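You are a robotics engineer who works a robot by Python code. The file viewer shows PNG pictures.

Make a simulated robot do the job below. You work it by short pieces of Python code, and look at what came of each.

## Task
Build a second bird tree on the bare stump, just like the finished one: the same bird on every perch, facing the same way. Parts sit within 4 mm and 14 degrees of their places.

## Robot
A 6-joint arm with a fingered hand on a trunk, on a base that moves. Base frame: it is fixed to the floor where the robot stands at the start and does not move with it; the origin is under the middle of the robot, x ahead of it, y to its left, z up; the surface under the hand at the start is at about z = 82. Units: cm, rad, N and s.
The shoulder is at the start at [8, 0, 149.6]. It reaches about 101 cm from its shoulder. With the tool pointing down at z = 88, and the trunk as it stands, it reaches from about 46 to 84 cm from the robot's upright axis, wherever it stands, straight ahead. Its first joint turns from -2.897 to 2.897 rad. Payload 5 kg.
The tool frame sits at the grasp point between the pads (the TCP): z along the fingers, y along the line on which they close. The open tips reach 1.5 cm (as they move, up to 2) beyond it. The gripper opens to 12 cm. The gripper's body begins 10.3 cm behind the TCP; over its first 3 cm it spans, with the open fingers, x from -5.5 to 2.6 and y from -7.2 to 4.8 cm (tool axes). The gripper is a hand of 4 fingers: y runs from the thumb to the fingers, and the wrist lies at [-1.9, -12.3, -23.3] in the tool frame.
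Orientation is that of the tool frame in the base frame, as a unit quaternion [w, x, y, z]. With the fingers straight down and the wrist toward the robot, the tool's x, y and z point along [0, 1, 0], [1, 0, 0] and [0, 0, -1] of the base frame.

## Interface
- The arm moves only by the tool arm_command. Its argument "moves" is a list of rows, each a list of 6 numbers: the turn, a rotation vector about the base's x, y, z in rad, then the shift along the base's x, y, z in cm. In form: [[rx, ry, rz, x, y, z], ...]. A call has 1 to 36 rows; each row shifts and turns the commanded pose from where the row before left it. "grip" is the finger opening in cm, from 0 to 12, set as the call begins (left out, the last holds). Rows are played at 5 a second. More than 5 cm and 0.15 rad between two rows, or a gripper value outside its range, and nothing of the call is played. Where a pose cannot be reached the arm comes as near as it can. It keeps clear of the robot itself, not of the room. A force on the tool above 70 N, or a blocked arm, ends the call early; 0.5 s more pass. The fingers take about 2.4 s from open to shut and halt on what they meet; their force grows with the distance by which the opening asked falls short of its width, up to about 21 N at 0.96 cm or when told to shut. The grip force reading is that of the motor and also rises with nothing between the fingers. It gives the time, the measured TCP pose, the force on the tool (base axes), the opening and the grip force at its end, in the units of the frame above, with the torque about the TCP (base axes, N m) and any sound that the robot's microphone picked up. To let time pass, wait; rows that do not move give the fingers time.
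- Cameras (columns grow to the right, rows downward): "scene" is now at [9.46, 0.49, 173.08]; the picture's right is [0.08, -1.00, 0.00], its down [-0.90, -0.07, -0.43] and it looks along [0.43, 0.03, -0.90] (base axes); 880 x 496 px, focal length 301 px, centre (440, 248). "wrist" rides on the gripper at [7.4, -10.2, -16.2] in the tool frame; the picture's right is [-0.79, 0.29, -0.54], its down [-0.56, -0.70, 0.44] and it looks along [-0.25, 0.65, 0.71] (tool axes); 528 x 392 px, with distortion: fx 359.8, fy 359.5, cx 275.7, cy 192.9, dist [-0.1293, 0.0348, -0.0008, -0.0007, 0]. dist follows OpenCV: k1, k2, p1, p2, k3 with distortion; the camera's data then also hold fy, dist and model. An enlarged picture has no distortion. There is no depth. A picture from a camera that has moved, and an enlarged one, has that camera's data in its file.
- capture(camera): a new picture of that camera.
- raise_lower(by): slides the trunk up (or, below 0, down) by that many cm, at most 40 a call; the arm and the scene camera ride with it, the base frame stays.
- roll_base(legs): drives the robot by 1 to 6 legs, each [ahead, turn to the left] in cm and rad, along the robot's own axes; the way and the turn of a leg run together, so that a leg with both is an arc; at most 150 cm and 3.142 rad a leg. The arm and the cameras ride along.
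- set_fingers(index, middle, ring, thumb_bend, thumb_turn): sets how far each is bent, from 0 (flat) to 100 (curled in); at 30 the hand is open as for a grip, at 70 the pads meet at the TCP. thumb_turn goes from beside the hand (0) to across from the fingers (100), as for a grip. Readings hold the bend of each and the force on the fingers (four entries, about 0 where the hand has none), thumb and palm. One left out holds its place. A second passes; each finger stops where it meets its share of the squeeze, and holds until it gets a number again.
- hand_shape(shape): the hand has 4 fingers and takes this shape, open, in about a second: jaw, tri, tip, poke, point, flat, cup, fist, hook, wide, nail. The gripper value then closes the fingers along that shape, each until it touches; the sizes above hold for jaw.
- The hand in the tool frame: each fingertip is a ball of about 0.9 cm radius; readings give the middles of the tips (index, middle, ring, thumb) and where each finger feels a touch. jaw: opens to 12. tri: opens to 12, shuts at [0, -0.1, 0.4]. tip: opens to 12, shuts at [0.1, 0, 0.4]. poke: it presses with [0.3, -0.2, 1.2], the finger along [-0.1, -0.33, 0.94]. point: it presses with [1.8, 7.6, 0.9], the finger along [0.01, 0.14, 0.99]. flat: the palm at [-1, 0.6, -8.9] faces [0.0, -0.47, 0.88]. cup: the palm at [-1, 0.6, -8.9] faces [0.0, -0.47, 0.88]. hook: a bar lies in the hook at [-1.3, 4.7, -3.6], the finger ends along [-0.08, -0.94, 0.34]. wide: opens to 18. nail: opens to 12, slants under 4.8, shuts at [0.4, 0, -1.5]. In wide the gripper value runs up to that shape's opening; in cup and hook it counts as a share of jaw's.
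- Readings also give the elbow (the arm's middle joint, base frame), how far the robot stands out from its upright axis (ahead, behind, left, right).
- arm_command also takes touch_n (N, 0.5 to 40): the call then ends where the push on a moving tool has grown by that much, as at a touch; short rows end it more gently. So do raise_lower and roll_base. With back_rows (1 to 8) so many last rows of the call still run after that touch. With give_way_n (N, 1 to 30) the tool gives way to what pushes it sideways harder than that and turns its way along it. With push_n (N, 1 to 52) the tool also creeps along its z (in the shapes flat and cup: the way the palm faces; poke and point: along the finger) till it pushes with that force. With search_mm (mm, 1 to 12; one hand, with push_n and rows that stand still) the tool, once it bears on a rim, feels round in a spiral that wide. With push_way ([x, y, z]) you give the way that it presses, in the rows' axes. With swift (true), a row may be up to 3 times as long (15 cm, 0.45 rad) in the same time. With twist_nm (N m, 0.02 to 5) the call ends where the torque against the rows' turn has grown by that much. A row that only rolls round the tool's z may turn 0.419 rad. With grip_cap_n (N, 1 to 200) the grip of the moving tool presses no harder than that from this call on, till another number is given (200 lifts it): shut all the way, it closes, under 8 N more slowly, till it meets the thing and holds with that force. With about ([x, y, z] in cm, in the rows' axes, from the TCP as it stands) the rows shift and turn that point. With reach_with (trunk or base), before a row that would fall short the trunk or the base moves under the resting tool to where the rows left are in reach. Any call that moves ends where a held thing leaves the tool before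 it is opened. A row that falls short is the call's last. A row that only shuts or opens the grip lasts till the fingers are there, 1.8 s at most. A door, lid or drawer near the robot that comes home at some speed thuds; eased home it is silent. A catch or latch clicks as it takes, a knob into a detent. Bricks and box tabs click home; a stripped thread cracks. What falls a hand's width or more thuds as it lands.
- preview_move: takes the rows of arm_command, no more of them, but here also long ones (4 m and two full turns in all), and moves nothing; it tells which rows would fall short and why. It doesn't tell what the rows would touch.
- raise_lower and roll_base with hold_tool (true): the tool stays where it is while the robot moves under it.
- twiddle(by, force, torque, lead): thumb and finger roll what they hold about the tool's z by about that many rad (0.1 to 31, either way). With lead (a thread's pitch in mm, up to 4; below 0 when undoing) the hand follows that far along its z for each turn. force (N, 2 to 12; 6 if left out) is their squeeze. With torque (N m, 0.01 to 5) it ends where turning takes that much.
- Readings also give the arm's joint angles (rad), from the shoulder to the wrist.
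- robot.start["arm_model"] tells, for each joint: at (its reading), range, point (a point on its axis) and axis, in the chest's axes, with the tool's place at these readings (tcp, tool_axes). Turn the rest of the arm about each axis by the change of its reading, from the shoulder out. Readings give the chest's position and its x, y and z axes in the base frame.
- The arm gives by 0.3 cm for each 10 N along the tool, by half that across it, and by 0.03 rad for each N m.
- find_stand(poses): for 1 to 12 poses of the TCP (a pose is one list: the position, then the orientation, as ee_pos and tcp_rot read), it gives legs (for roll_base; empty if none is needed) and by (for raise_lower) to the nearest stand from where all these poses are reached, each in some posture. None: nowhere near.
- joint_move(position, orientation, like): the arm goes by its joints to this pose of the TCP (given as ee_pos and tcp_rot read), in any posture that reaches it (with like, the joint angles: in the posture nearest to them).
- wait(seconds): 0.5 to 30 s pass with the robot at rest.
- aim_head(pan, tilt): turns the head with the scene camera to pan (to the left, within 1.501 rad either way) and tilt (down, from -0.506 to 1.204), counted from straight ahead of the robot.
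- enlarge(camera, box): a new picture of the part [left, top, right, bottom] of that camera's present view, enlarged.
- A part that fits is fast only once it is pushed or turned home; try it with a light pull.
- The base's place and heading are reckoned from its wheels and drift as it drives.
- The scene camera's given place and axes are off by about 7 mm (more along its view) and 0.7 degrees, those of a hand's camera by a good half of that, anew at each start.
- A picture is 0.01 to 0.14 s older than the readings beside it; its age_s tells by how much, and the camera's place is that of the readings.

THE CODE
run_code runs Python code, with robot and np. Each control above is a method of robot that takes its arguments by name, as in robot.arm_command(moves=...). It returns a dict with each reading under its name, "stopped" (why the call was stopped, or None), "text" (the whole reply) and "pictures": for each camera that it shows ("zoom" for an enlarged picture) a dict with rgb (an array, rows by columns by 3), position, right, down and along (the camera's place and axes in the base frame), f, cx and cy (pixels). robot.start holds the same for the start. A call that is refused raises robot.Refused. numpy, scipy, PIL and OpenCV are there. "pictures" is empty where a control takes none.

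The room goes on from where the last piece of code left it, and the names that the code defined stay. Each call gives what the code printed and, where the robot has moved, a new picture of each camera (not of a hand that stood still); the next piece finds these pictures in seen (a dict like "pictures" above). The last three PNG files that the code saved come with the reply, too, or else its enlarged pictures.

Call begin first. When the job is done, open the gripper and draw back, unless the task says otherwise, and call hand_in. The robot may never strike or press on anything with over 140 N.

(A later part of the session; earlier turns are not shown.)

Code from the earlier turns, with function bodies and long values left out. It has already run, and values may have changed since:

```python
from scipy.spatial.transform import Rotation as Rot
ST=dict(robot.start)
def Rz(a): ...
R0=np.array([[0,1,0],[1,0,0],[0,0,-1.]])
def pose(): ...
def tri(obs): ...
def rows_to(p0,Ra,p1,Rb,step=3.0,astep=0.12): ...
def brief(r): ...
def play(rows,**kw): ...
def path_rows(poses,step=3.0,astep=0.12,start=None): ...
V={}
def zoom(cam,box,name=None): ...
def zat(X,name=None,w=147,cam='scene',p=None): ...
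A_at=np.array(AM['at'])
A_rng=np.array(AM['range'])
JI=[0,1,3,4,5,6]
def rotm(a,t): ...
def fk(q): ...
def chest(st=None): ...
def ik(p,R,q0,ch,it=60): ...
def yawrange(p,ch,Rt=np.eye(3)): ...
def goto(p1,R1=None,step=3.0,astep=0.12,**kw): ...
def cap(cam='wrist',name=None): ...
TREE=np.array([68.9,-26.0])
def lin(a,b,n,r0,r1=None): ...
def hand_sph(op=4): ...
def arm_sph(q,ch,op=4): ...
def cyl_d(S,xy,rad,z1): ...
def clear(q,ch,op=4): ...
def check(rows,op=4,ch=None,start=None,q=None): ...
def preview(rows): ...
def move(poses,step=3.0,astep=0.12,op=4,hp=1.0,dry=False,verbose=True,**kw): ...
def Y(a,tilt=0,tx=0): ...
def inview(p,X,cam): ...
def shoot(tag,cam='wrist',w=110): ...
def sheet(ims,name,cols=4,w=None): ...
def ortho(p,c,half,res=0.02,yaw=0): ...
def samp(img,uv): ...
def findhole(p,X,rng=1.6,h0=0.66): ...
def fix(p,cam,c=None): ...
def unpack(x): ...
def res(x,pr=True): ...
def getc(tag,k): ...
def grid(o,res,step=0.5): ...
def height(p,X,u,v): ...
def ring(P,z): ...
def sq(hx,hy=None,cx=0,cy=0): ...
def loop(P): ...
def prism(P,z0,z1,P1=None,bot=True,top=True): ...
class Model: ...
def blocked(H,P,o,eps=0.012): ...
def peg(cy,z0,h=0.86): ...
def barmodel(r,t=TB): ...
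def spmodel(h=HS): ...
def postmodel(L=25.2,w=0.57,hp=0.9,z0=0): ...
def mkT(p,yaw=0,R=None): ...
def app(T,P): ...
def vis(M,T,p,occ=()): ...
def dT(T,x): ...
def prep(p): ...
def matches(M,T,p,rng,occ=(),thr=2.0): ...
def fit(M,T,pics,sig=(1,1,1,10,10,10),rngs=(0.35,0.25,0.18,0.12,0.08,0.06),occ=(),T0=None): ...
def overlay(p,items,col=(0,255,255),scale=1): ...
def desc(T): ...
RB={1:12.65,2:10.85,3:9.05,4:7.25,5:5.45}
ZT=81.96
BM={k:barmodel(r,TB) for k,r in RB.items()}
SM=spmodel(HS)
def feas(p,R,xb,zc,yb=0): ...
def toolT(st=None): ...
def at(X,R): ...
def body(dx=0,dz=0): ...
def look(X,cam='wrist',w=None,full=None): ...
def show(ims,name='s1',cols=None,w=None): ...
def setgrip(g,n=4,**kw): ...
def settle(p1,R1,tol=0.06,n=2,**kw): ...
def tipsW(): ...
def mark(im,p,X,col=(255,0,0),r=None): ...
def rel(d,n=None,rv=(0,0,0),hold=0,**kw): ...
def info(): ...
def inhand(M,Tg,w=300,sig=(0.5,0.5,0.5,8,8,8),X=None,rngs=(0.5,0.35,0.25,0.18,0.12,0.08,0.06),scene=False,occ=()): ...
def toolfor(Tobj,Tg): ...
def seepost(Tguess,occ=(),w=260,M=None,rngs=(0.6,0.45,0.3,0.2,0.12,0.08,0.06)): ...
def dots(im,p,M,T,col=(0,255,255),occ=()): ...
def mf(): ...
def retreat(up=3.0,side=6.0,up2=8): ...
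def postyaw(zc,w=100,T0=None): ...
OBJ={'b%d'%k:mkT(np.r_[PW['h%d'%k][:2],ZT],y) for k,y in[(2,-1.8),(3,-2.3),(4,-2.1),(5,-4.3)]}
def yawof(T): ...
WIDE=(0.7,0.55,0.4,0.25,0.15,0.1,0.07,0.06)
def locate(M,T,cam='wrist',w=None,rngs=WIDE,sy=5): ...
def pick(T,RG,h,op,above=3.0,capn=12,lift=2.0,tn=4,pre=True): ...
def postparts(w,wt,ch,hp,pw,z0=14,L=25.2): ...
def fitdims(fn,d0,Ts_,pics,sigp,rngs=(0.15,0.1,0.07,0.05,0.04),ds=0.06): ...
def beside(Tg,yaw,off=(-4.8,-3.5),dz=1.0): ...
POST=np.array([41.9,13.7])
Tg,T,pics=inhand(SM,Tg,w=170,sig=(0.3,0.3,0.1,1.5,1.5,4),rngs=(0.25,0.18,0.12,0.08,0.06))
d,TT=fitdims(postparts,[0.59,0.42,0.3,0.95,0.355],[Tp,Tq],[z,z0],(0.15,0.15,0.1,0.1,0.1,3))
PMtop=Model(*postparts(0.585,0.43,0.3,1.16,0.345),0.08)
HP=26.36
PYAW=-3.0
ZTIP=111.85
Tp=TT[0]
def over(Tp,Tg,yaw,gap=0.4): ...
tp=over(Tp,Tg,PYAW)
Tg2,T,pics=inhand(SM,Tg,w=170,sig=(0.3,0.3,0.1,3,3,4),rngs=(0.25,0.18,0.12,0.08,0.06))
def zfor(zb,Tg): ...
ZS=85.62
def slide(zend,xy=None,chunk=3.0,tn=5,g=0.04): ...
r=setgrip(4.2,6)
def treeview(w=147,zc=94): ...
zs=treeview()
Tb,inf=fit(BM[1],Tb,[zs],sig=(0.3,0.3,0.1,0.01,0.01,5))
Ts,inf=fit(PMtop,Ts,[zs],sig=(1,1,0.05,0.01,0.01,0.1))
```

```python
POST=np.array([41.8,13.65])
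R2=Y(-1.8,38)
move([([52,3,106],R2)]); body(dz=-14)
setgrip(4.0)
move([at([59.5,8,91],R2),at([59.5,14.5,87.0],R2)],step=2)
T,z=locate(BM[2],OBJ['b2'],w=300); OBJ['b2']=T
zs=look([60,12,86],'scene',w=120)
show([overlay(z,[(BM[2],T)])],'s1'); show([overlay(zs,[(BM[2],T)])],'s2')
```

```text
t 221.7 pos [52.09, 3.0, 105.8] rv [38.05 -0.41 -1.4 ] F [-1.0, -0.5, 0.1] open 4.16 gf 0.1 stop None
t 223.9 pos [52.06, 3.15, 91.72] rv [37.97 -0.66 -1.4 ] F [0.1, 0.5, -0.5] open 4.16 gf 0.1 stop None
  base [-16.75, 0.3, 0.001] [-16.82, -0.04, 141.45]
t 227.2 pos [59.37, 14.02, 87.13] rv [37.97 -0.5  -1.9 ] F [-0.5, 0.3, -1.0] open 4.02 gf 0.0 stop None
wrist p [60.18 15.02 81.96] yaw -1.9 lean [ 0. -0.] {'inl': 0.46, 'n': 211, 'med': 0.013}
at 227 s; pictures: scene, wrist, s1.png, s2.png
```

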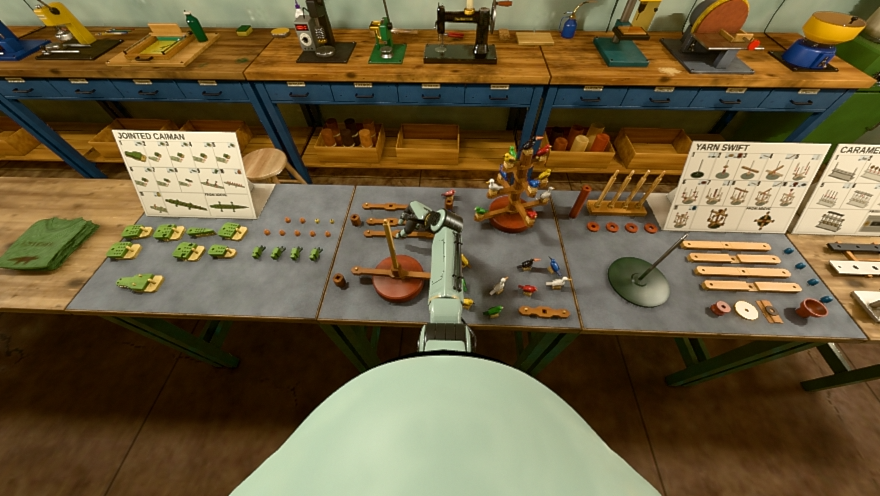

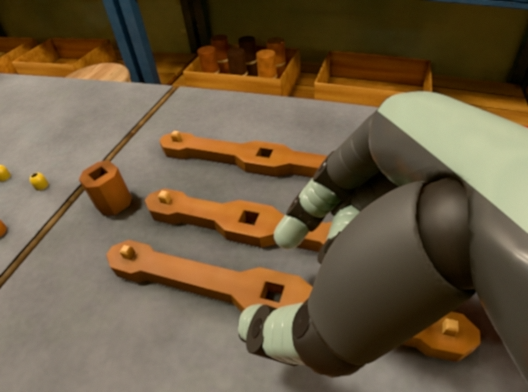

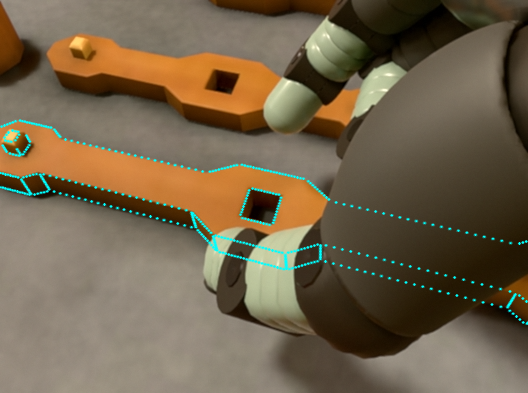

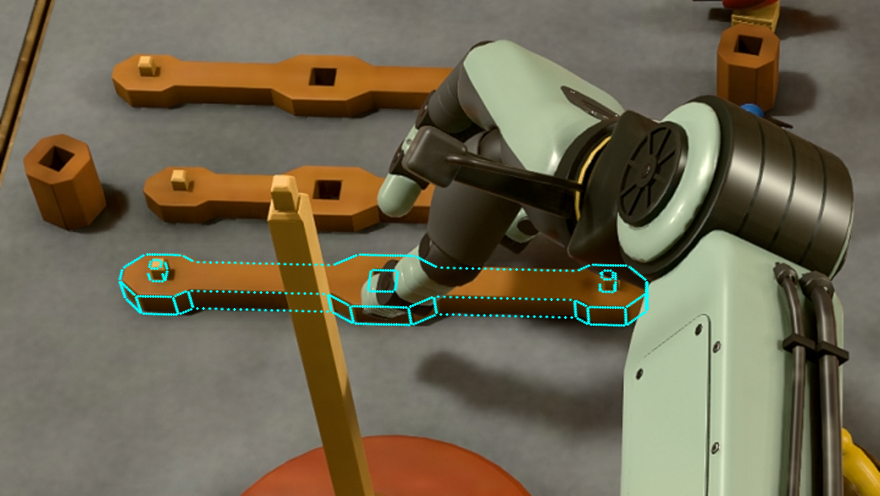

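```python
T=OBJ['b2'].copy(); T[0,3]+=0.06
Tg=pick(T,Y(-1.9,38),1.08,4.0,above=2.5,lift=2.5,tn=3)
Tg,T,pics=inhand(BM[2],Tg,sig=(0.3,0.3,0.3,3,3,4),rngs=WIDE[2:])
show([overlay(p,[(BM[2],T)]) for p in pics],'s1')
```

```text
t 231.2 pos [60.26, 14.69, 83.45] rv [37.97 -0.66 -1.9 ] F [0.3, -0.6, 0.7] open 4.02 gf 0.0 stop stopped in row 6: the force on the tool changed by as much as was asked; the commanded pose now lies on the row's line, as far along as the tool got
t 233.4 pos [60.25, 14.71, 83.42] rv [37.97 -0.66 -1.9 ] F [-1.0, 0.5, -0.4] open 2.84 gf 5.3 stop None
  tips [[0.17, 2.18, 0.51], [0.11, -2.52, 0.29]] ff [4.6, 0.0, 0.0, 0.0, 5.2, 0.0] {'touch': [[0.04, 1.58, 0.58], None, None, [0.05, -1.85, 0.57]]}
t 234.8 pos [60.12, 14.69, 85.98] rv [37.97 -0.66 -1.9 ] F [0.2, 0.2, -1.0] open 2.84 gf 6.0 stop None
  tips [[0.17, 2.18, 0.51], [-0.07, -2.45, 0.28]] ff [4.7, 0.0, 0.0, 0.1, 4.7, 0.1] {'touch': [[0.11, 1.58, 0.5], None, None, [-0.01, -1.57, 0.3]]}
held p [60.15 15.16 84.31] yaw 0.2 lean [ 0.  -0.6] {'inl': 0.5, 'n': 494, 'med': 0.013}
at 235 s; pictures: scene, wrist, s1.png
```

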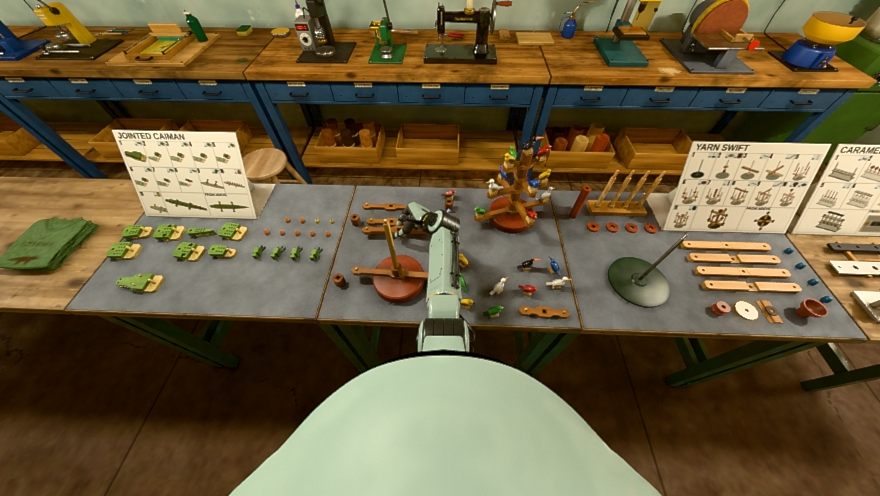

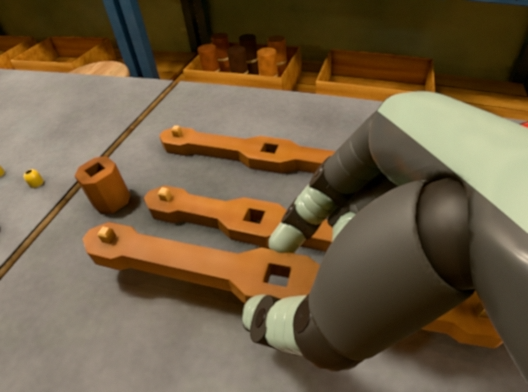

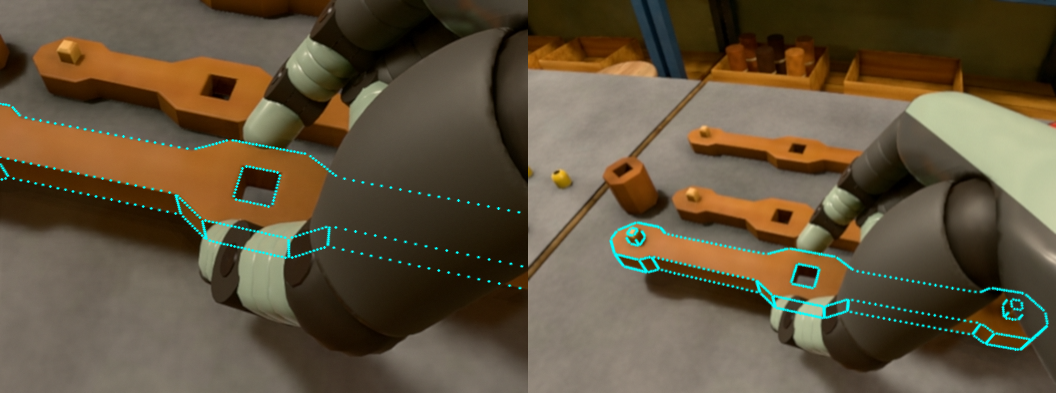

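```python
p,R=pose(); move((p+[0,-2,16],R),step=2); body(dz=14.4)
p,R=pose(); move([([56,13,116],Y(-45,38))],step=2,astep=0.08)
beside(Tg,PYAW-90,off=(-4.5,-3.8),dz=0.8)
Tg,T,pics=inhand(BM[2],Tg,sig=(0.3,0.3,0.3,3,3,4),rngs=WIDE[2:])
def seepost(occ=(),w=130):
    z=look(np.r_[POST,110],w=w)
    Tp,inf=fit(PMtop,mkT(np.r_[POST,85.48],PYAW),[z],sig=(1,1,0.1,0.01,0.01,0.02),rngs=WIDE,occ=occ); print('post',desc(Tp),inf); return Tp,z
Tp,z=seepost([(BM[2],T)])
show([overlay(pics[1],[(BM[2],T)]),overlay(z,[(PMtop,Tp),(BM[2],T)])],'s1')
```

```text
t 237.1 pos [60.36, 13.01, 102.12] rv [37.97 -0.66 -1.9 ] F [-0.3, 0.8, 0.0] open 2.77 gf 4.9 stop None
t 239.4 pos [60.32, 12.92, 116.47] rv [37.97 -0.66 -1.9 ] F [-0.7, -0.8, -1.1] open 2.84 gf 5.3 stop None
  base [-16.75, 0.3, 0.001] [-16.69, -0.14, 155.95]
t 241.9 pos [55.94, 12.89, 115.93] rv [ 36.07 -14.73 -43.26] F [0.4, -0.8, 0.1] open 2.74 gf 5.5 stop None
PLAN False {'arm_post': 15.9, 'hand_post': 3.5, 'tree': 24.3, 'arm_tab': 29.1, 'other': 60.9} 0.0845 [-0.79  0.25  0.    1.86 -1.02 -2.01  2.14] would fall short: row 9 (row 9: joint 5 at its end (1 is at the shoulder); short by 1.2 cm and 0.052 rad; no clear posture reaches the last pose from here; it does with the base -10.0 cm ahead and 0.0 to the left; it does with the tool turned by [0.209, -0.017, 0.157] rad about the base axes; with r
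Traceback (most recent call last):
  File "code41", line 4, in <module>
    beside(Tg,PYAW-90,off=(-4.5,-3.8),dz=0.8)
    ~~~~~~^^^^^^^^^^^^^^^^^^^^^^^^^^^^^^^^^^^
  File "code35", line 27, in beside
    move([(np.r_[p[:2],zz],R),(np.r_[tp[0][:2],zz],tp[1]),tp],step=2.5); settle(*tp,n=1)
    ~~~~^^^^^^^^^^^^^^^^^^^^^^^^^^^^^^^^^^^^^^^^^^^^^^^^^^^^^^^^^^^^^^^
  File "code14", line 53, in move
    raise RuntimeError('plan not clear')
RuntimeError: plan not clear
at 242 s; pictures: scene, wrist
```

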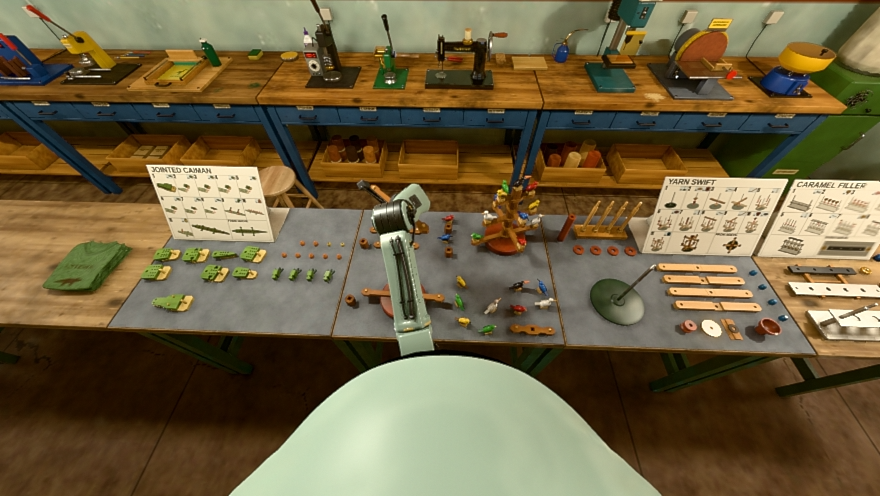

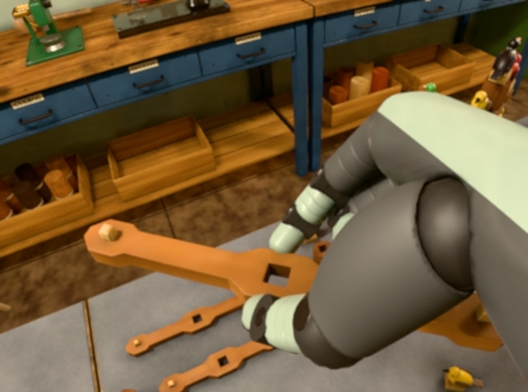

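```python
body(dx=-3)
Tg,T,pics=inhand(BM[2],Tg,sig=(0.3,0.3,0.3,3,3,4),rngs=WIDE[2:])
tp=toolfor(mkT(np.r_[POST,ZTIP+0.8],PYAW-90),Tg); move([(tp[0]+[0,0,1],tp[1]),tp],dry=True,hp=-2)
beside(Tg,PYAW-82,off=(-4.5,-3.8),dz=0.8)
Tg,T,pics=inhand(BM[2],Tg,sig=(0.3,0.3,0.3,3,3,4),rngs=WIDE[2:])
def seepost(occ=(),w=130):
    z=look(np.r_[POST,110],w=w)
    Tp,inf=fit(PMtop,mkT(np.r_[POST,85.48],PYAW),[z],sig=(1,1,0.1,0.01,0.01,0.02),rngs=WIDE,occ=occ); print('post',desc(Tp),inf); return Tp,z
Tp,z=seepost([(BM[2],T)])
show([overlay(pics[1],[(BM[2],T)]),overlay(z,[(PMtop,Tp),(BM[2],T)])],'s1')
```

```text
t 243.3 pos [52.81, 12.92, 115.95] rv [ 36.05 -14.72 -43.16] F [-0.4, -0.9, -0.7] open 2.74 gf 5.7 stop None
  base [-19.77, -0.23, 0.003] [-19.8, -0.08, 155.84]
held p [ 52.98  13.23 114.51] yaw -43.7 lean [-0.4 -0.6] {'inl': 0.43, 'n': 430, 'med': 0.019}
PLAN True {'arm_post': 18.0, 'hand_post': 2.4, 'tree': 26.4, 'arm_tab': 33.0, 'other': 63.3} 0.0001 [-0.61  0.3   0.    1.79 -0.95 -1.89  2.06] every row is in reach
t 245.7 pos [37.16, 17.57, 114.1] rv [ 29.58 -28.13 -82.49] F [-0.5, -0.4, -0.8] open 2.79 gf 4.8 stop None
held p [ 37.58  17.44 112.49] yaw -85.8 lean [-0.2  1.2] {'inl': 0.44, 'n': 433, 'med': 0.019}
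post p [42.01 13.79 85.49] yaw -3.0 lean [ 0. -0.] {'inl': 0.82, 'n': 69, 'med': 0.012}
at 247 s; pictures: scene, wrist, s1.png
```

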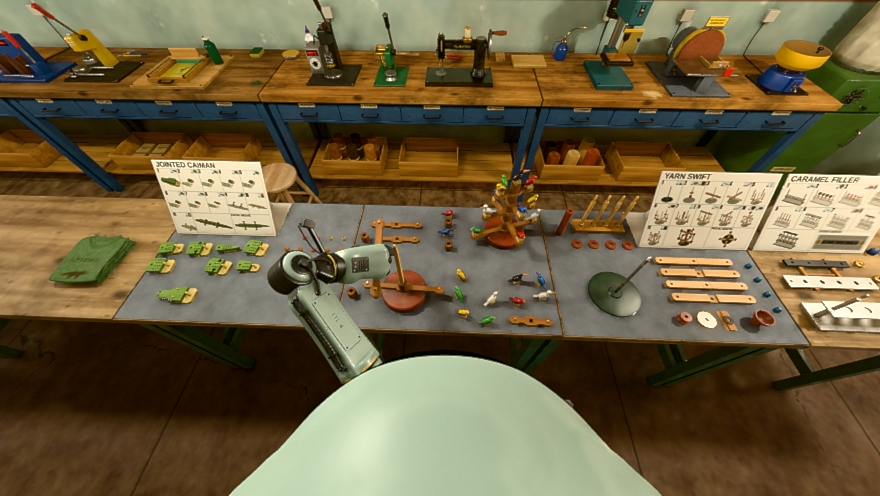

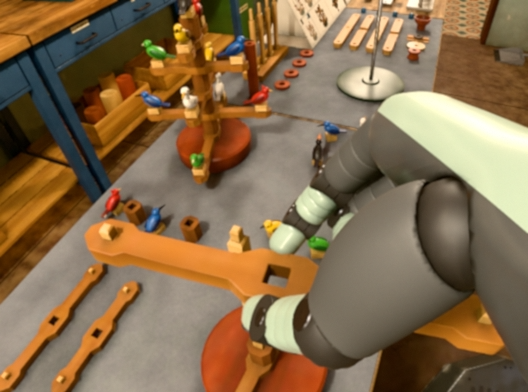

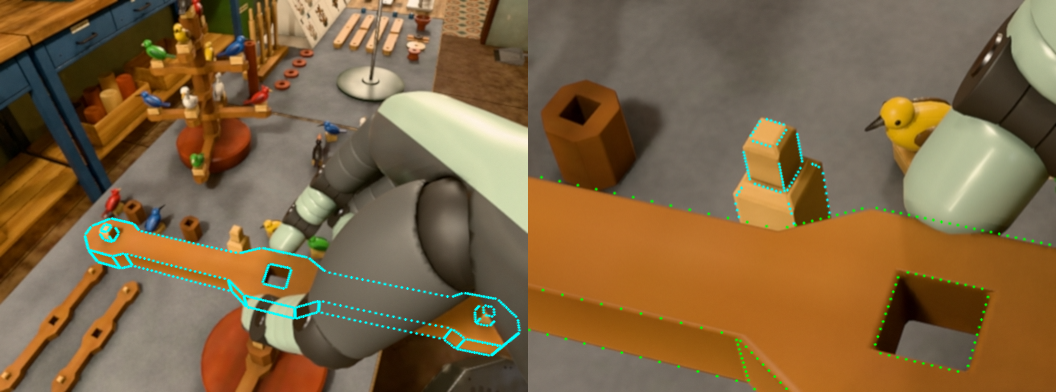

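```python
zm=zoom('wrist',[70,0,330,193],'model_side')
tp=over(Tp,Tg,PYAW-90,gap=0.5)
r=rel([0,0,-1.3],5,hold=1,touch_n=3); brief(r)
Tg,T,pics=inhand(BM[2],Tg,sig=(0.3,0.3,0.3,3,3,4),rngs=WIDE[3:])
z=look(T[:3,3]+[0,0,1],w=90)
show([z['rgb'],dots(overlay(z,[(BM[2],T)]),z,PMtop,Tp,(255,0,255))],'s2')
```

```text
t 250.3 pos [41.61, 13.67, 113.8] rv [ 29.5  -29.32 -90.34] F [0.5, 0.0, 0.6] open 2.75 gf 5.5 stop None
   err [ 0.11 -0.08 -0.11]
t 251.9 pos [41.46, 13.67, 112.59] rv [ 29.5  -29.32 -90.34] F [-0.2, 0.6, -0.6] open 2.75 gf 5.8 stop None
held p [ 41.79  13.74 110.9 ] yaw -93.0 lean [-0.6 -0.4] {'inl': 0.45, 'n': 449, 'med': 0.02}
at 252 s; pictures: scene, wrist, model_side.png, s2.png
```

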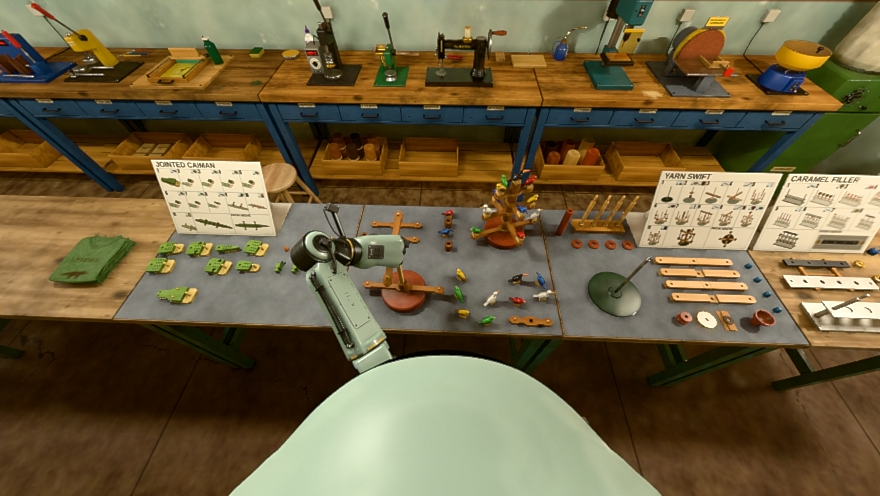

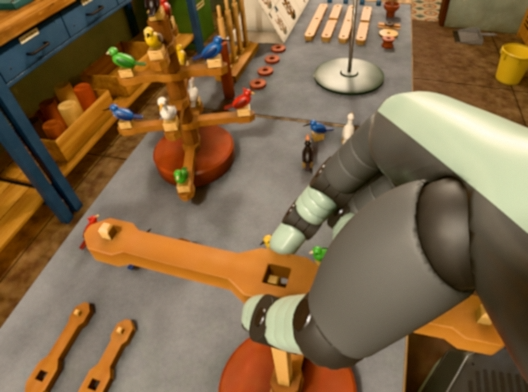

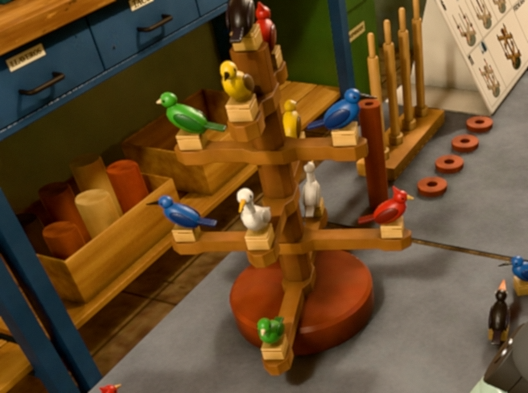

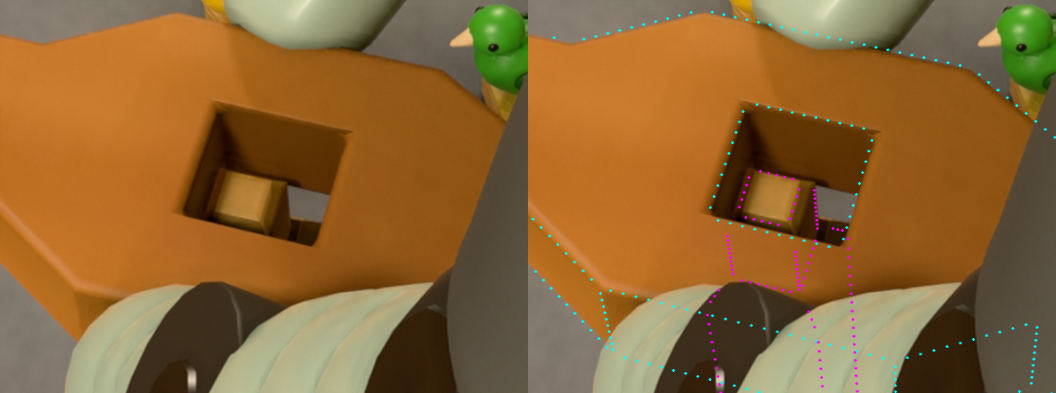

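```python
r=rel([0.17,0.04,0],1,hold=1); r=rel([0,0,-2.0],8,hold=3,touch_n=4); brief(r); print(mf()); info()
Tg2,T,pics=inhand(BM[2],Tg,sig=(0.3,0.3,0.3,3,3,4),rngs=WIDE[3:])
z=look(T[:3,3]+[0,0,1],w=90); show([z['rgb']],'s2')
if not r['stopped'] and T[2,3]<109.6:
    ok=slide(zfor(ZS+5.0+0.7,Tg)); info()
```

```text
t 254.9 pos [41.73, 13.61, 110.49] rv [ 29.5  -29.32 -90.34] F [0.7, 0.0, 0.2] open 2.87 gf 5.3 stop None
[ 0.46 -1.29 -0.19]
  tips [[0.1, 2.21, 0.48], [0.09, -2.44, 0.4]] ff [5.3, 0.0, 0.0, 0.1, 4.3, 0.1] {'touch': [[0.07, 1.62, 0.45], None, None, [0.11, -1.56, 0.44]]}
held p [ 41.92  13.6  109.06] yaw -92.9 lean [-0.   1.1] {'inl': 0.41, 'n': 411, 'med': 0.023}
[41.68, 13.73, 107.54] [ 1.86 -1.54  0.38] 9.3 7.7 2.87 
[41.74, 13.49, 104.57] [ 0.12 -0.8  -0.4 ] 5.2 4.4 2.87 
[41.87, 13.65, 101.76] [-0.44 -0.66  0.01] 5.0 4.5 2.87 
[41.64, 13.62, 98.61] [ 1.08 -0.47 -0.66] 5.1 4.9 2.96 
[41.64, 13.62, 95.62] [ 0.96 -0.9  -0.64] 5.1 3.9 2.84 
[41.73, 13.65, 92.98] [-0.08 -0.09 -0.91] 4.8 4.8 2.74 
  tips [[0.14, 2.25, 0.49], [0.04, -2.43, 0.29]] ff [4.8, 0.1, 0.0, 0.0, 4.8, 0.0] {'touch': [[0.15, 1.47, 0.44], None, None, [-0.02, -1.76, 0.36]]}
at 268 s; pictures: scene, wrist, s2.png
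```

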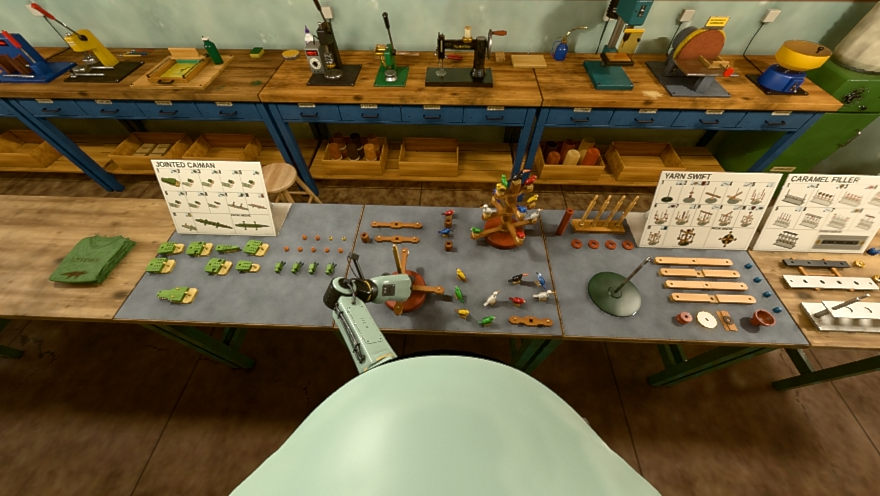

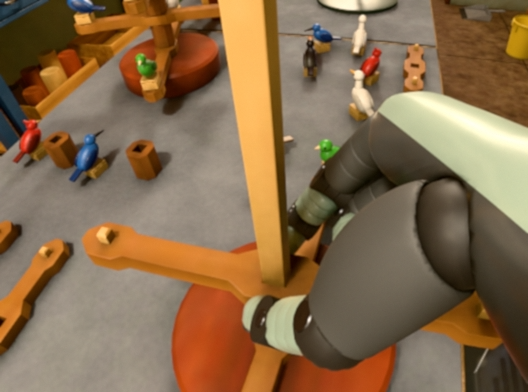

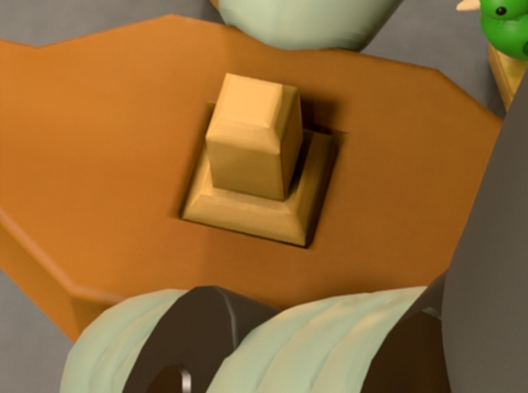

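```python
r=rel([0,0,-1.2],6,hold=2,touch_n=3); brief(r); print((toolT()@Tg)[:3,3])
r=setgrip(4.2,6); brief(r); retreat(up=3.0,side=5,up2=5)
for xb,zc in[(-19.8,156),(-14,156),(-8,156)]:
    print(xb,zc,[(tl,feas([41.2,32.3,84.3],Y(-113.5,tl),xb,zc)) for tl in(20,30,40)])
f=cap('wrist'); z=look(np.r_[POST,91],w=330,full=f)
Tb2,inf=fit(BM[2],mkT(np.r_[POST,90.6],PYAW-90),[z],sig=(0.3,0.3,0.2,0.01,0.01,5)); print(desc(Tb2),inf)
show([overlay(z,[(BM[2],Tb2)],scale=1.4)],'s1')
```

```text
t 269.8 pos [41.75, 13.53, 92.19] rv [ 29.6  -29.23 -90.46] F [0.3, 0.1, 1.2] open 2.74 gf 7.3 stop stopped in row 7: the force on the tool changed by as much as was asked; the commanded pose now lies on the row's line, as far along as the tool got
[42.08 13.6  90.5 ]
t 271.9 pos [41.77, 13.53, 92.15] rv [ 29.6  -29.23 -90.46] F [0.2, -0.1, -0.8] open 4.28 gf 0.0 stop None
t 274.5 pos [34.77, 14.16, 101.77] rv [ 29.68 -29.13 -90.34] F [0.6, -0.6, 0.2] open 4.28 gf 0.1 stop None
-19.8 156 [(20, 'no'), (30, 'no'), (40, 'no')]
-14 156 [(20, 'no'), (30, 'no'), (40, 'no')]
-8 156 [(20, 'no'), (30, 'no'), (40, 'no')]
p [42.12 13.54 90.63] yaw -92.4 lean [0. 0.] {'inl': 0.42, 'n': 280, 'med': 0.023}
at 274 s; pictures: scene, wrist, s1.png
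```

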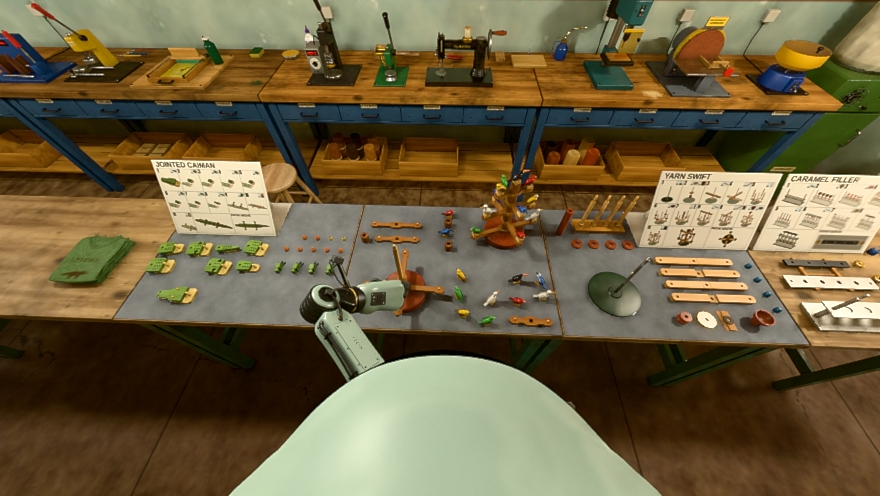

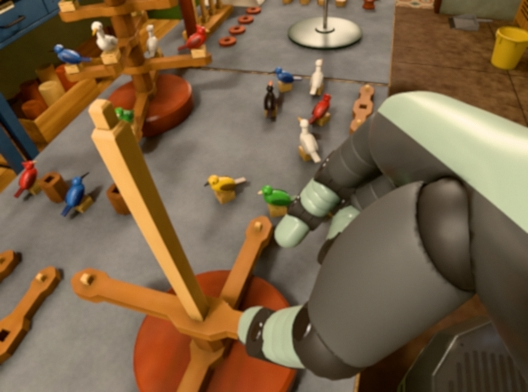

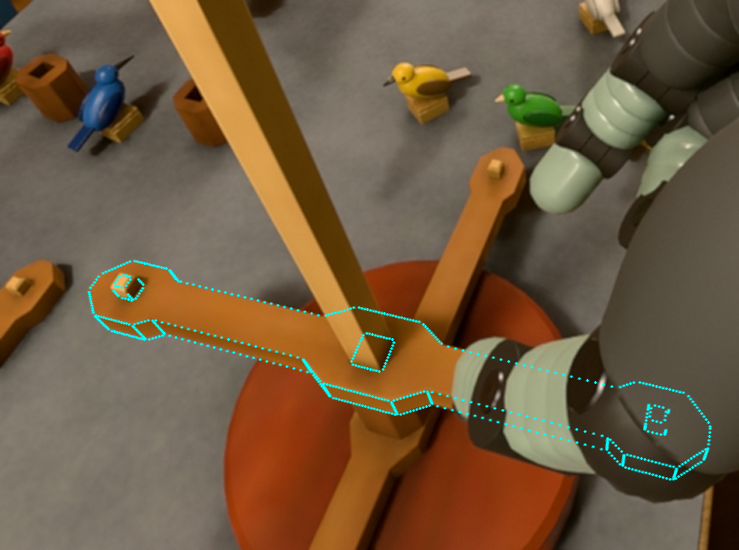

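```python
BASEM=Model(*(lambda e,s:(e,[s]))(*prism(sq(1.07,0.9),0,1.27)),0.08)
Eb=fix(V['E_birds'],'scene');Db=fix(V['D_birds'],'scene');Bb=fix(V['B_birds'],'scene')
raw=dict(yA=[(206,91),(170,127),(191,79),(155,122),(250,146),(214,180)],gA=[(198,187),(170,185),(192,176),(161,177),(226,262),(205,264)],
 yB=[(251,322),(241,287),(271,331),(269,299),(185,305),(163,300)],gB=[(382,350),(408,315),(402,349),(431,314),(307,373),(320,367)],
 wA=[(402,217),(386,196),(426,201),(405,186),(345,278),(337,275)],rA=[(544,257),(551,234),(564,268),(577,247),(475,240),(463,246)],
 k=[(540,117),(486,140),(582,113),(523,139),(468,147),(425,181)],bA=[(639,120),(579,145),(617,97),(548,133),(671,188),(640,207)],wB=[(690,212),(681,192),(723,215),(719,196),(605,229),(594,237)])
BD={}
for n,a in raw.items():
    P=[tri([(Eb,*a[i]),(Db,*a[i+1])]) for i in(0,2,4)]; h,b,t=[x[0] for x in P]; hd=np.degrees(np.arctan2(*(b-t)[1::-1]))
    BD[n]=dict(h=h,b=b,t=t,hd=hd); print(n,h,b,t,round(hd),P[0][1])
Ea=fix(V['E_bars'],'scene');Cb=fix(V['C_bars'],'scene')
for n,a in dict(rB=[(689,122),(708,121),(708,125),(728,126),(626,136),(641,144)],bB=[(668,239),(685,223),(700,246),(721,231),(602,250),(614,245)]).items():
    P=[tri([(Ea,*a[i]),(Cb,*a[i+1])]) for i in(0,2,4)]; h,b,t=[x[0] for x in P]; hd=np.degrees(np.arctan2(*(b-t)[1::-1]))
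    BD[n]=dict(h=h,b=b,t=t,hd=hd); print(n,h,b,t,round(hd),P[0][1])
ims=[]
for n,d in BD.items():
    u=Rz(d['hd'])[:,0]; T=mkT(np.r_[(d['h']-1.25*u)[:2],ZT],d['hd']); p=Ea if n in('rB','bB') else Eb
    T,inf=fit(BASEM,T,[p]+([] if n in('rB','bB') else []),sig=(0.3,0.3,0.01,0.01,0.01,3),rngs=(0.4,0.3,0.2,0.12,0.08)); OBJ[n]=T
    Ti=np.linalg.inv(T); print(n,desc(T),inf,'head',app(Ti,d['h']),'beak',app(Ti,d['b']),'tail',app(Ti,d['t']))
show([overlay(Eb,[(BASEM,OBJ[n]) for n in raw])],'s1'); show([overlay(Db,[(BASEM,OBJ[n]) for n in raw])],'s2')
```

```text
yA [49.27 -6.14 85.89] [50.34 -5.13 85.68] [46.38 -9.15 83.33] 45 [0.017, 0.017]
gA [41.95 -5.35 85.97] [42.73 -4.91 86.03] [37.82 -7.16 83.3 ] 25 [0.011, 0.011]
yB [32.6  -8.27 86.16] [32.13 -9.6  85.84] [34.83 -4.33 83.34] -117 [0.104, 0.104]
gB [ 30.84 -16.41  86.04] [ 30.93 -17.64  86.03] [ 30.39 -11.99  83.22] -85 [0.009, 0.009]
wA [ 39.32 -18.42  87.05] [ 40.52 -20.12  86.92] [ 36.64 -14.87  83.53] -54 [0.005, 0.005]
rA [ 36.99 -27.4   86.13] [ 36.46 -28.69  85.66] [ 39.44 -23.78  83.32] -121 [0.029, 0.029]
k [ 47.16 -28.77  86.12] [ 47.59 -31.72  85.94] [ 46.32 -24.29  83.33] -80 [0.028, 0.028]
bA [ 47.2  -35.59  85.69] [ 49.08 -34.49  85.53] [ 43.22 -37.59  83.44] 28 [0.065, 0.065]
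wB [ 39.77 -37.06  87.02] [ 39.59 -39.24  86.89] [ 40.24 -32.56  83.37] -96 [0.078, 0.078]
rB [78.63 -4.23 86.07] [78.87 -5.56 85.49] [79.69  0.14 83.37] -98 [0.01, 0.01]
bB [68.42 -2.57 86.05] [68.14 -4.71 85.66] [69.68  1.78 83.18] -103 [0.055, 0.055]
yA p [48.33 -6.92 81.96] yaw 44.3 lean [0. 0.] {'inl': 0.46, 'n': 83, 'med': 0.029} head [ 1.21 -0.1   3.93] beak [ 2.69 -0.13  3.72] tail [-2.96 -0.23  1.37]
gA p [40.69 -5.97 81.96] yaw 17.9 lean [-0.  0.] {'inl': 0.24, 'n': 44, 'med': 0.038} head [1.39 0.2  4.01] beak [2.27 0.39 4.07] tail [-3.09 -0.25  1.34]
yB p [33.06 -7.36 81.96] yaw -117.2 lean [-0. -0.] {'inl': 0.45, 'n': 81, 'med': 0.031} head [1.02 0.01 4.2 ] beak [2.42 0.19 3.88] tail [-3.5   0.18  1.38]
gB p [ 30.86 -15.48  81.96] yaw -83.2 lean [-0.  0.] {'inl': 0.26, 'n': 46, 'med': 0.026} head [ 0.92 -0.13  4.08] beak [ 2.16 -0.19  4.07] tail [-3.52 -0.06  1.26]
wA p [ 38.52 -17.55  81.96] yaw -53.0 lean [-0. -0.] {'inl': 0.42, 'n': 76, 'med': 0.01} head [1.18 0.12 5.09] beak [3.25 0.05 4.96] tail [-3.27  0.11  1.57]
rA p [ 37.61 -26.65  81.96] yaw -124.2 lean [ 0. -0.] {'inl': 0.42, 'n': 79, 'med': 0.02} head [ 0.97 -0.09  4.17] beak [2.33 0.2  3.7 ] tail [-3.4  -0.1   1.36]
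k p [ 47.12 -27.61  81.96] yaw -77.9 lean [-0. -0.] {'inl': 0.38, 'n': 69, 'med': 0.035} head [ 1.15 -0.2   4.16] beak [ 4.12 -0.4   3.98] tail [-3.41 -0.09  1.37]
bA p [ 46.02 -35.94  81.96] yaw 29.9 lean [ 0. -0.] {'inl': 0.42, 'n': 76, 'med': 0.01} head [ 1.19 -0.29  3.73] beak [ 3.37 -0.27  3.57] tail [-3.25 -0.04  1.48]
wB p [ 39.79 -35.95  81.96] yaw -95.8 lean [ 0. -0.] {'inl': 0.36, 'n': 64, 'med': 0.024} head [1.11 0.1  5.06] beak [3.29 0.14 4.93] tail [-3.41  0.11  1.41]
rB p [79.09 -3.21 81.96] yaw -104.2 lean [-0.  0.] {'inl': 0.3, 'n': 54, 'med': 0.04} head [ 1.1  -0.2   4.11] beak [2.34 0.36 3.53] tail [-3.39 -0.24  1.41]
bB p [68.65 -1.58 81.96] yaw -102.6 lean [0. 0.] {'inl': 0.38, 'n': 68, 'med': 0.027} head [ 1.01 -0.01  4.09] beak [3.16 0.19 3.7 ] tail [-3.51  0.28  1.22]
at 274 s; pictures: s1.png, s2.png
```

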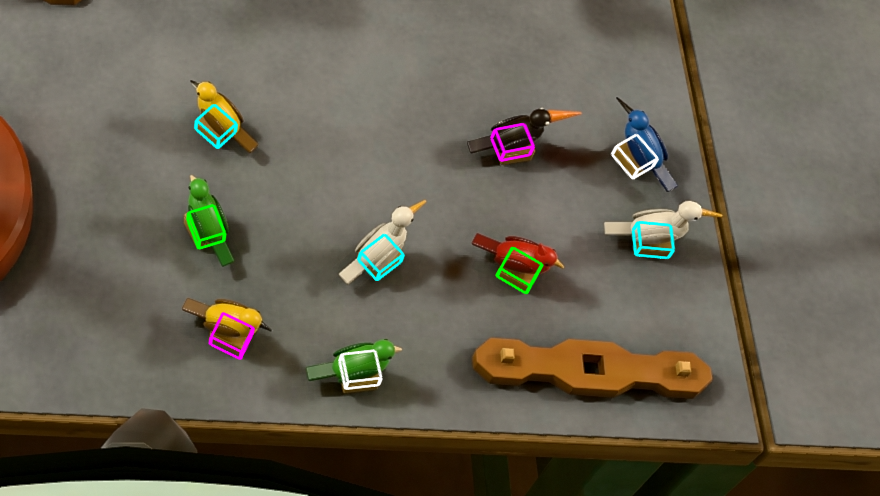

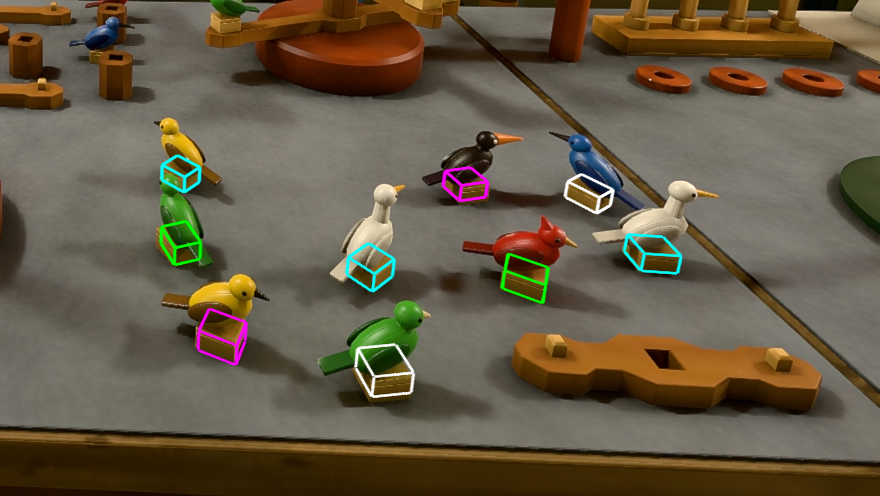

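```python
OBJ['b1']=mkT(np.r_[POST,ZS],-5.1); OBJ['sB']=mkT(np.r_[POST,ZS+1.4],PYAW); OBJ['b2']=mkT(np.r_[POST,ZS+5],-92.4)
ISBAR=lambda n: n[0]=='b' and n[1:].isdigit()
def osph(n):
    if ISBAR(n):
        r=RB[int(n[1])]; S=lin([0,-r-1,0.6],[0,r+1,0.6],int(2*r+3),0.9)+[[x,y,0.7,0.75] for x in(-.9,.9) for y in(-1,0,1)]+[[x,s*r+y,0.7,0.72] for x in(-.6,.6) for s in(1,-1) for y in(-.6,.6)]+[[0,s*r,1.85,0.5] for s in(1,-1)]
    elif n[0]=='s': S=[[x,y,z,0.95] for x in(-.7,.7) for y in(-.7,.7) for z in(0.9,1.8,2.8)]
    else:
        hz=5.05 if n[0]=='w' else 4.1; bl=dict(w=3.2,k=4.1,b=3.3).get(n[0],2.4)
        S=[[0.2,0,2.65,1.2],[-0.9,0,2.15,1.05],[1.1,0,hz,0.8 if n[0]!='r' else 1.1],[1,0,3.7,0.7],[-2.3,0,1.7,0.5],[-3.1,0,1.4,0.5],[0,0,0.6,1.15]]+lin([2,0,hz-0.15],[bl-0.2,0,hz-0.3],3,0.3)
    S=np.array(S,float); return np.c_[app(OBJ[n],S[:,:3]),S[:,3]]
IGN=set()
def clear(q,ch,op=4,parts=True):
    A,H=arm_sph(q,ch,op); S=np.vstack([A,H])
    d=dict(arm_post=cyl_d(A,POST,0.9,111.9),hand_post=cyl_d(H,POST,0.7,111.9),
      tree=min(cyl_d(S,TREE,15.5,98),cyl_d(S,TREE,12.5,107),cyl_d(S,TREE,9,116)),
      arm_tab=min([s[2]-s[3]-84 for s in A if s[0]+s[3]>26]+[99]),
      other=min(cyl_d(S,np.array([42,-63]),3,112),cyl_d(S,np.array([76,-53]),3,100)))
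    if parts:
        d['@stump']=cyl_d(S,POST,8,ZS)
        for n in OBJ:
            if n in IGN: continue
            O=osph(n); x=(np.linalg.norm(S[:,None,:3]-O[None,:,:3],axis=2)-S[:,None,3]-O[None,:,3]).min()
            if x<3: d['@'+n]=x
    return d
def move(poses,step=3.0,astep=0.12,op=None,hp=1.0,dry=False,verbose=True,pc=0.3,**kw):
    if isinstance(poses,tuple): poses=[poses]
    op=op or max(ST['opening'],2)
    rows=path_rows(poses,step,astep); m,e,q=check(path_rows(poses,min(step,1.5),min(astep,0.08)),op); pv=preview(rows)
    pm=min([v for k,v in m.items() if k[0]=='@']+[99])
    ok=e<3e-3 and pv.startswith('every') and m['arm_post']>1.5 and m['hand_post']>hp and m['tree']>1.5 and m['arm_tab']>1 and m['other']>2 and pm>pc
    if dry or not ok:
        print('PLAN',ok,{k:v for k,v in m.items() if v<6},round(e,4),q,pv[:200])
        if dry: return ok
        raise RuntimeError('plan not clear')
    r=play(rows,**kw)
    if verbose or r['stopped']: brief(r)
    return r
def ikfar(p,R,ch):
    q,e=ik(p,R0,A_at,ch); rv=Rot.from_matrix(R@R0.T).as_rotvec()
    for s in np.linspace(0.2,1,5): q,e=ik(p,Rot.from_rotvec(s*rv).as_matrix()@R0,q,ch)
    return q,e
def feas(X,R,xb=None,zc=None,op=4.2,ign=()):
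    c,C=chest(); ch=(np.array([c[0] if xb is None else xb,0,c[2] if zc is None else zc]),np.eye(3)); p,R=at(X,R); q,e=ikfar(p,R,ch)
    if e>2e-3: return 'no'
    mg=np.min(np.minimum(q-A_rng[:,0],A_rng[:,1]-q)[JI]); c=clear(q,ch,op)
    return 'mg %.2f j2 %.2f '%(mg,q[1])+' '.join('%s %.1f'%(k,v) for k,v in c.items() if v<3 and k[1:] not in ign)
for yw,tl in[(-23.5,-10),(-23.5,-20),(-23.5,0),(-68.5,30),(-23.5,30)]: print(yw,tl,feas([41.2,32.3,84.4],Y(yw,tl),ign=['sE']))
print(feas([34.5,31,84.4],Y(-55,30),ign=['sE']),'|',feas([34.5,31,84.4],Y(-55,-10),ign=['sE']),'|',feas([35,30,84.4],Y(-45,30),ign=['sE']))
for yw in(-27,-72):
    print('A',yw,feas([66.3,31.4,84.4],Y(yw,30),-6,144,ign=['sA']))
```

```text
-23.5 -10 mg 0.17 j2 0.78 @b1 1.9
-23.5 -20 no
-23.5 0 mg 0.73 j2 0.50 @b1 1.0
-68.5 30 mg 0.38 j2 0.55 @b1 -0.5
-23.5 30 mg 1.05 j2 0.21 @b1 -0.9
mg 0.69 j2 0.20  | no | mg 0.89 j2 0.12 
A -27 mg 1.13 j2 0.40 arm_post -0.0 @b4 1.7
A -72 mg 0.60 j2 0.70 @b4 1.0
at 274 s; pictures: none, as the robot has not moved
```

```python
RE=Y(-23.5,-3); setgrip(4.0)
move([([35,24,101],Y(-60,25)),at([39.5,32.5,95],RE),at([40.0,32.6,88.5],RE)],step=2.5,astep=0.1)
T,z=locate(SM,OBJ['sE'],w=200); OBJ['sE']=T
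show([overlay(z,[(SM,T)])],'s1')
print(feas([35,30.5,84.4],Y(-38,-3),ign=['sE']),'|',feas([35,30.5,84.4],Y(-38,30),ign=['sE']))
```

```text
t 279.5 pos [39.86, 32.47, 88.8] rv [ -3.1    0.49 -23.5 ] F [0.1, -0.3, -0.1] open 4.04 gf 0.1 stop None
wrist p [41.04 32.28 81.96] yaw -22.9 lean [0. 0.] {'inl': 0.78, 'n': 228, 'med': 0.017}
mg 0.67 j2 0.43 @b1 2.0 | mg 1.03 j2 0.09 @b1 2.8
at 279 s; pictures: scene, wrist, s1.png
```

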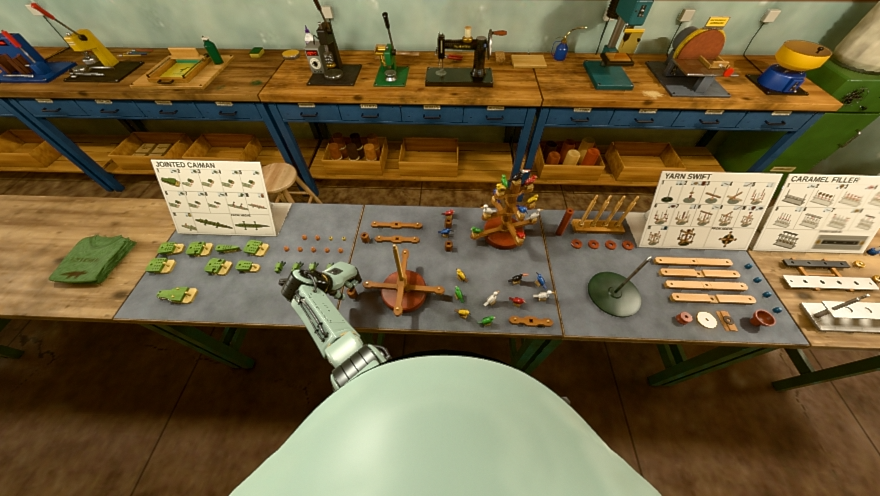

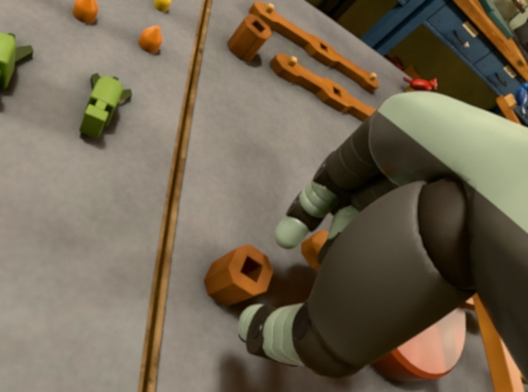

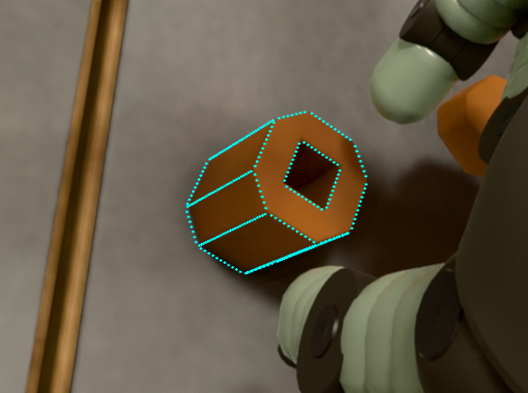

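```python
IGN={'sE'}
Tg=pick(OBJ['sE'],Y(-22.9,-3),2.6,4.0,above=2.5,lift=1.0)
Tn=mkT([35,30.8,ZT],-38); tp=toolfor(Tn,Tg); p,R=pose()
move([(p+[-2,0.3,0],R),(tp[0]+[0,0,0.9],tp[1])],step=1.0)
r=rel([0,0,-1.4],7,hold=1,touch_n=3); brief(r)
OBJ['sE']=toolT()@Tg; OBJ['sE']=mkT(np.r_[OBJ['sE'][:2,3],ZT],-38)
setgrip(4.4,6); p,R=pose()
move([(p+[0,0,3.5],R),at(OBJ['sE'][:3,3]+Rz(-38)@[-1.0,-0.5,6.5],Y(-38,30))],step=1.5,astep=0.08)
T,z=locate(SM,OBJ['sE'],w=180); OBJ['sE']=T
show([overlay(z,[(SM,T)])],'s1')
```

```text
t 283.2 pos [41.1, 32.23, 84.84] rv [ -2.53   0.41 -22.84] F [0.4, 0.3, -0.7] open 4.04 gf 0.1 stop None
t 285.8 pos [41.07, 32.22, 84.86] rv [ -2.53   0.41 -22.84] F [0.2, -0.3, 0.0] open 2.67 gf 11.7 stop None
  tips [[0.11, 2.01, 0.53], [-0.01, -2.33, 0.33]] ff [11.1, 0.0, 0.0, 0.1, 11.1, 0.0] {'touch': [[0.03, 1.41, 0.48], None, None, [-0.09, -1.55, 0.32]]}
t 286.6 pos [41.08, 32.19, 85.82] rv [ -2.53   0.41 -22.84] F [-0.9, 0.4, 1.0] open 2.67 gf 12.1 stop None
  tips [[0.11, 2.01, 0.53], [-0.01, -2.33, 0.33]] ff [11.3, 0.0, 0.0, 0.1, 11.2, 0.0] {'touch': [[0.13, 1.34, 0.45], None, None, [-0.01, -1.56, 0.26]]}
t 288.6 pos [35.09, 30.82, 85.93] rv [ -2.72   1.24 -37.89] F [-0.6, 0.6, 0.1] open 2.67 gf 12.6 stop None
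t 290.6 pos [35.13, 30.77, 84.75] rv [ -2.81   1.16 -37.89] F [-0.4, -0.1, 0.3] open 2.67 gf 12.4 stop stopped in row 8: the force on the tool changed by as much as was asked; the commanded pose now lies on the row's line, as far along as the tool got
t 296.1 pos [33.91, 31.07, 88.69] rv [ 29.21  -9.68 -36.72] F [-0.6, -0.4, 0.2] open 4.5 gf 0.1 stop None
wrist p [34.98 30.89 81.96] yaw -36.4 lean [0. 0.] {'inl': 0.59, 'n': 172, 'med': 0.015}
at 296 s; pictures: scene, wrist, s1.png
```

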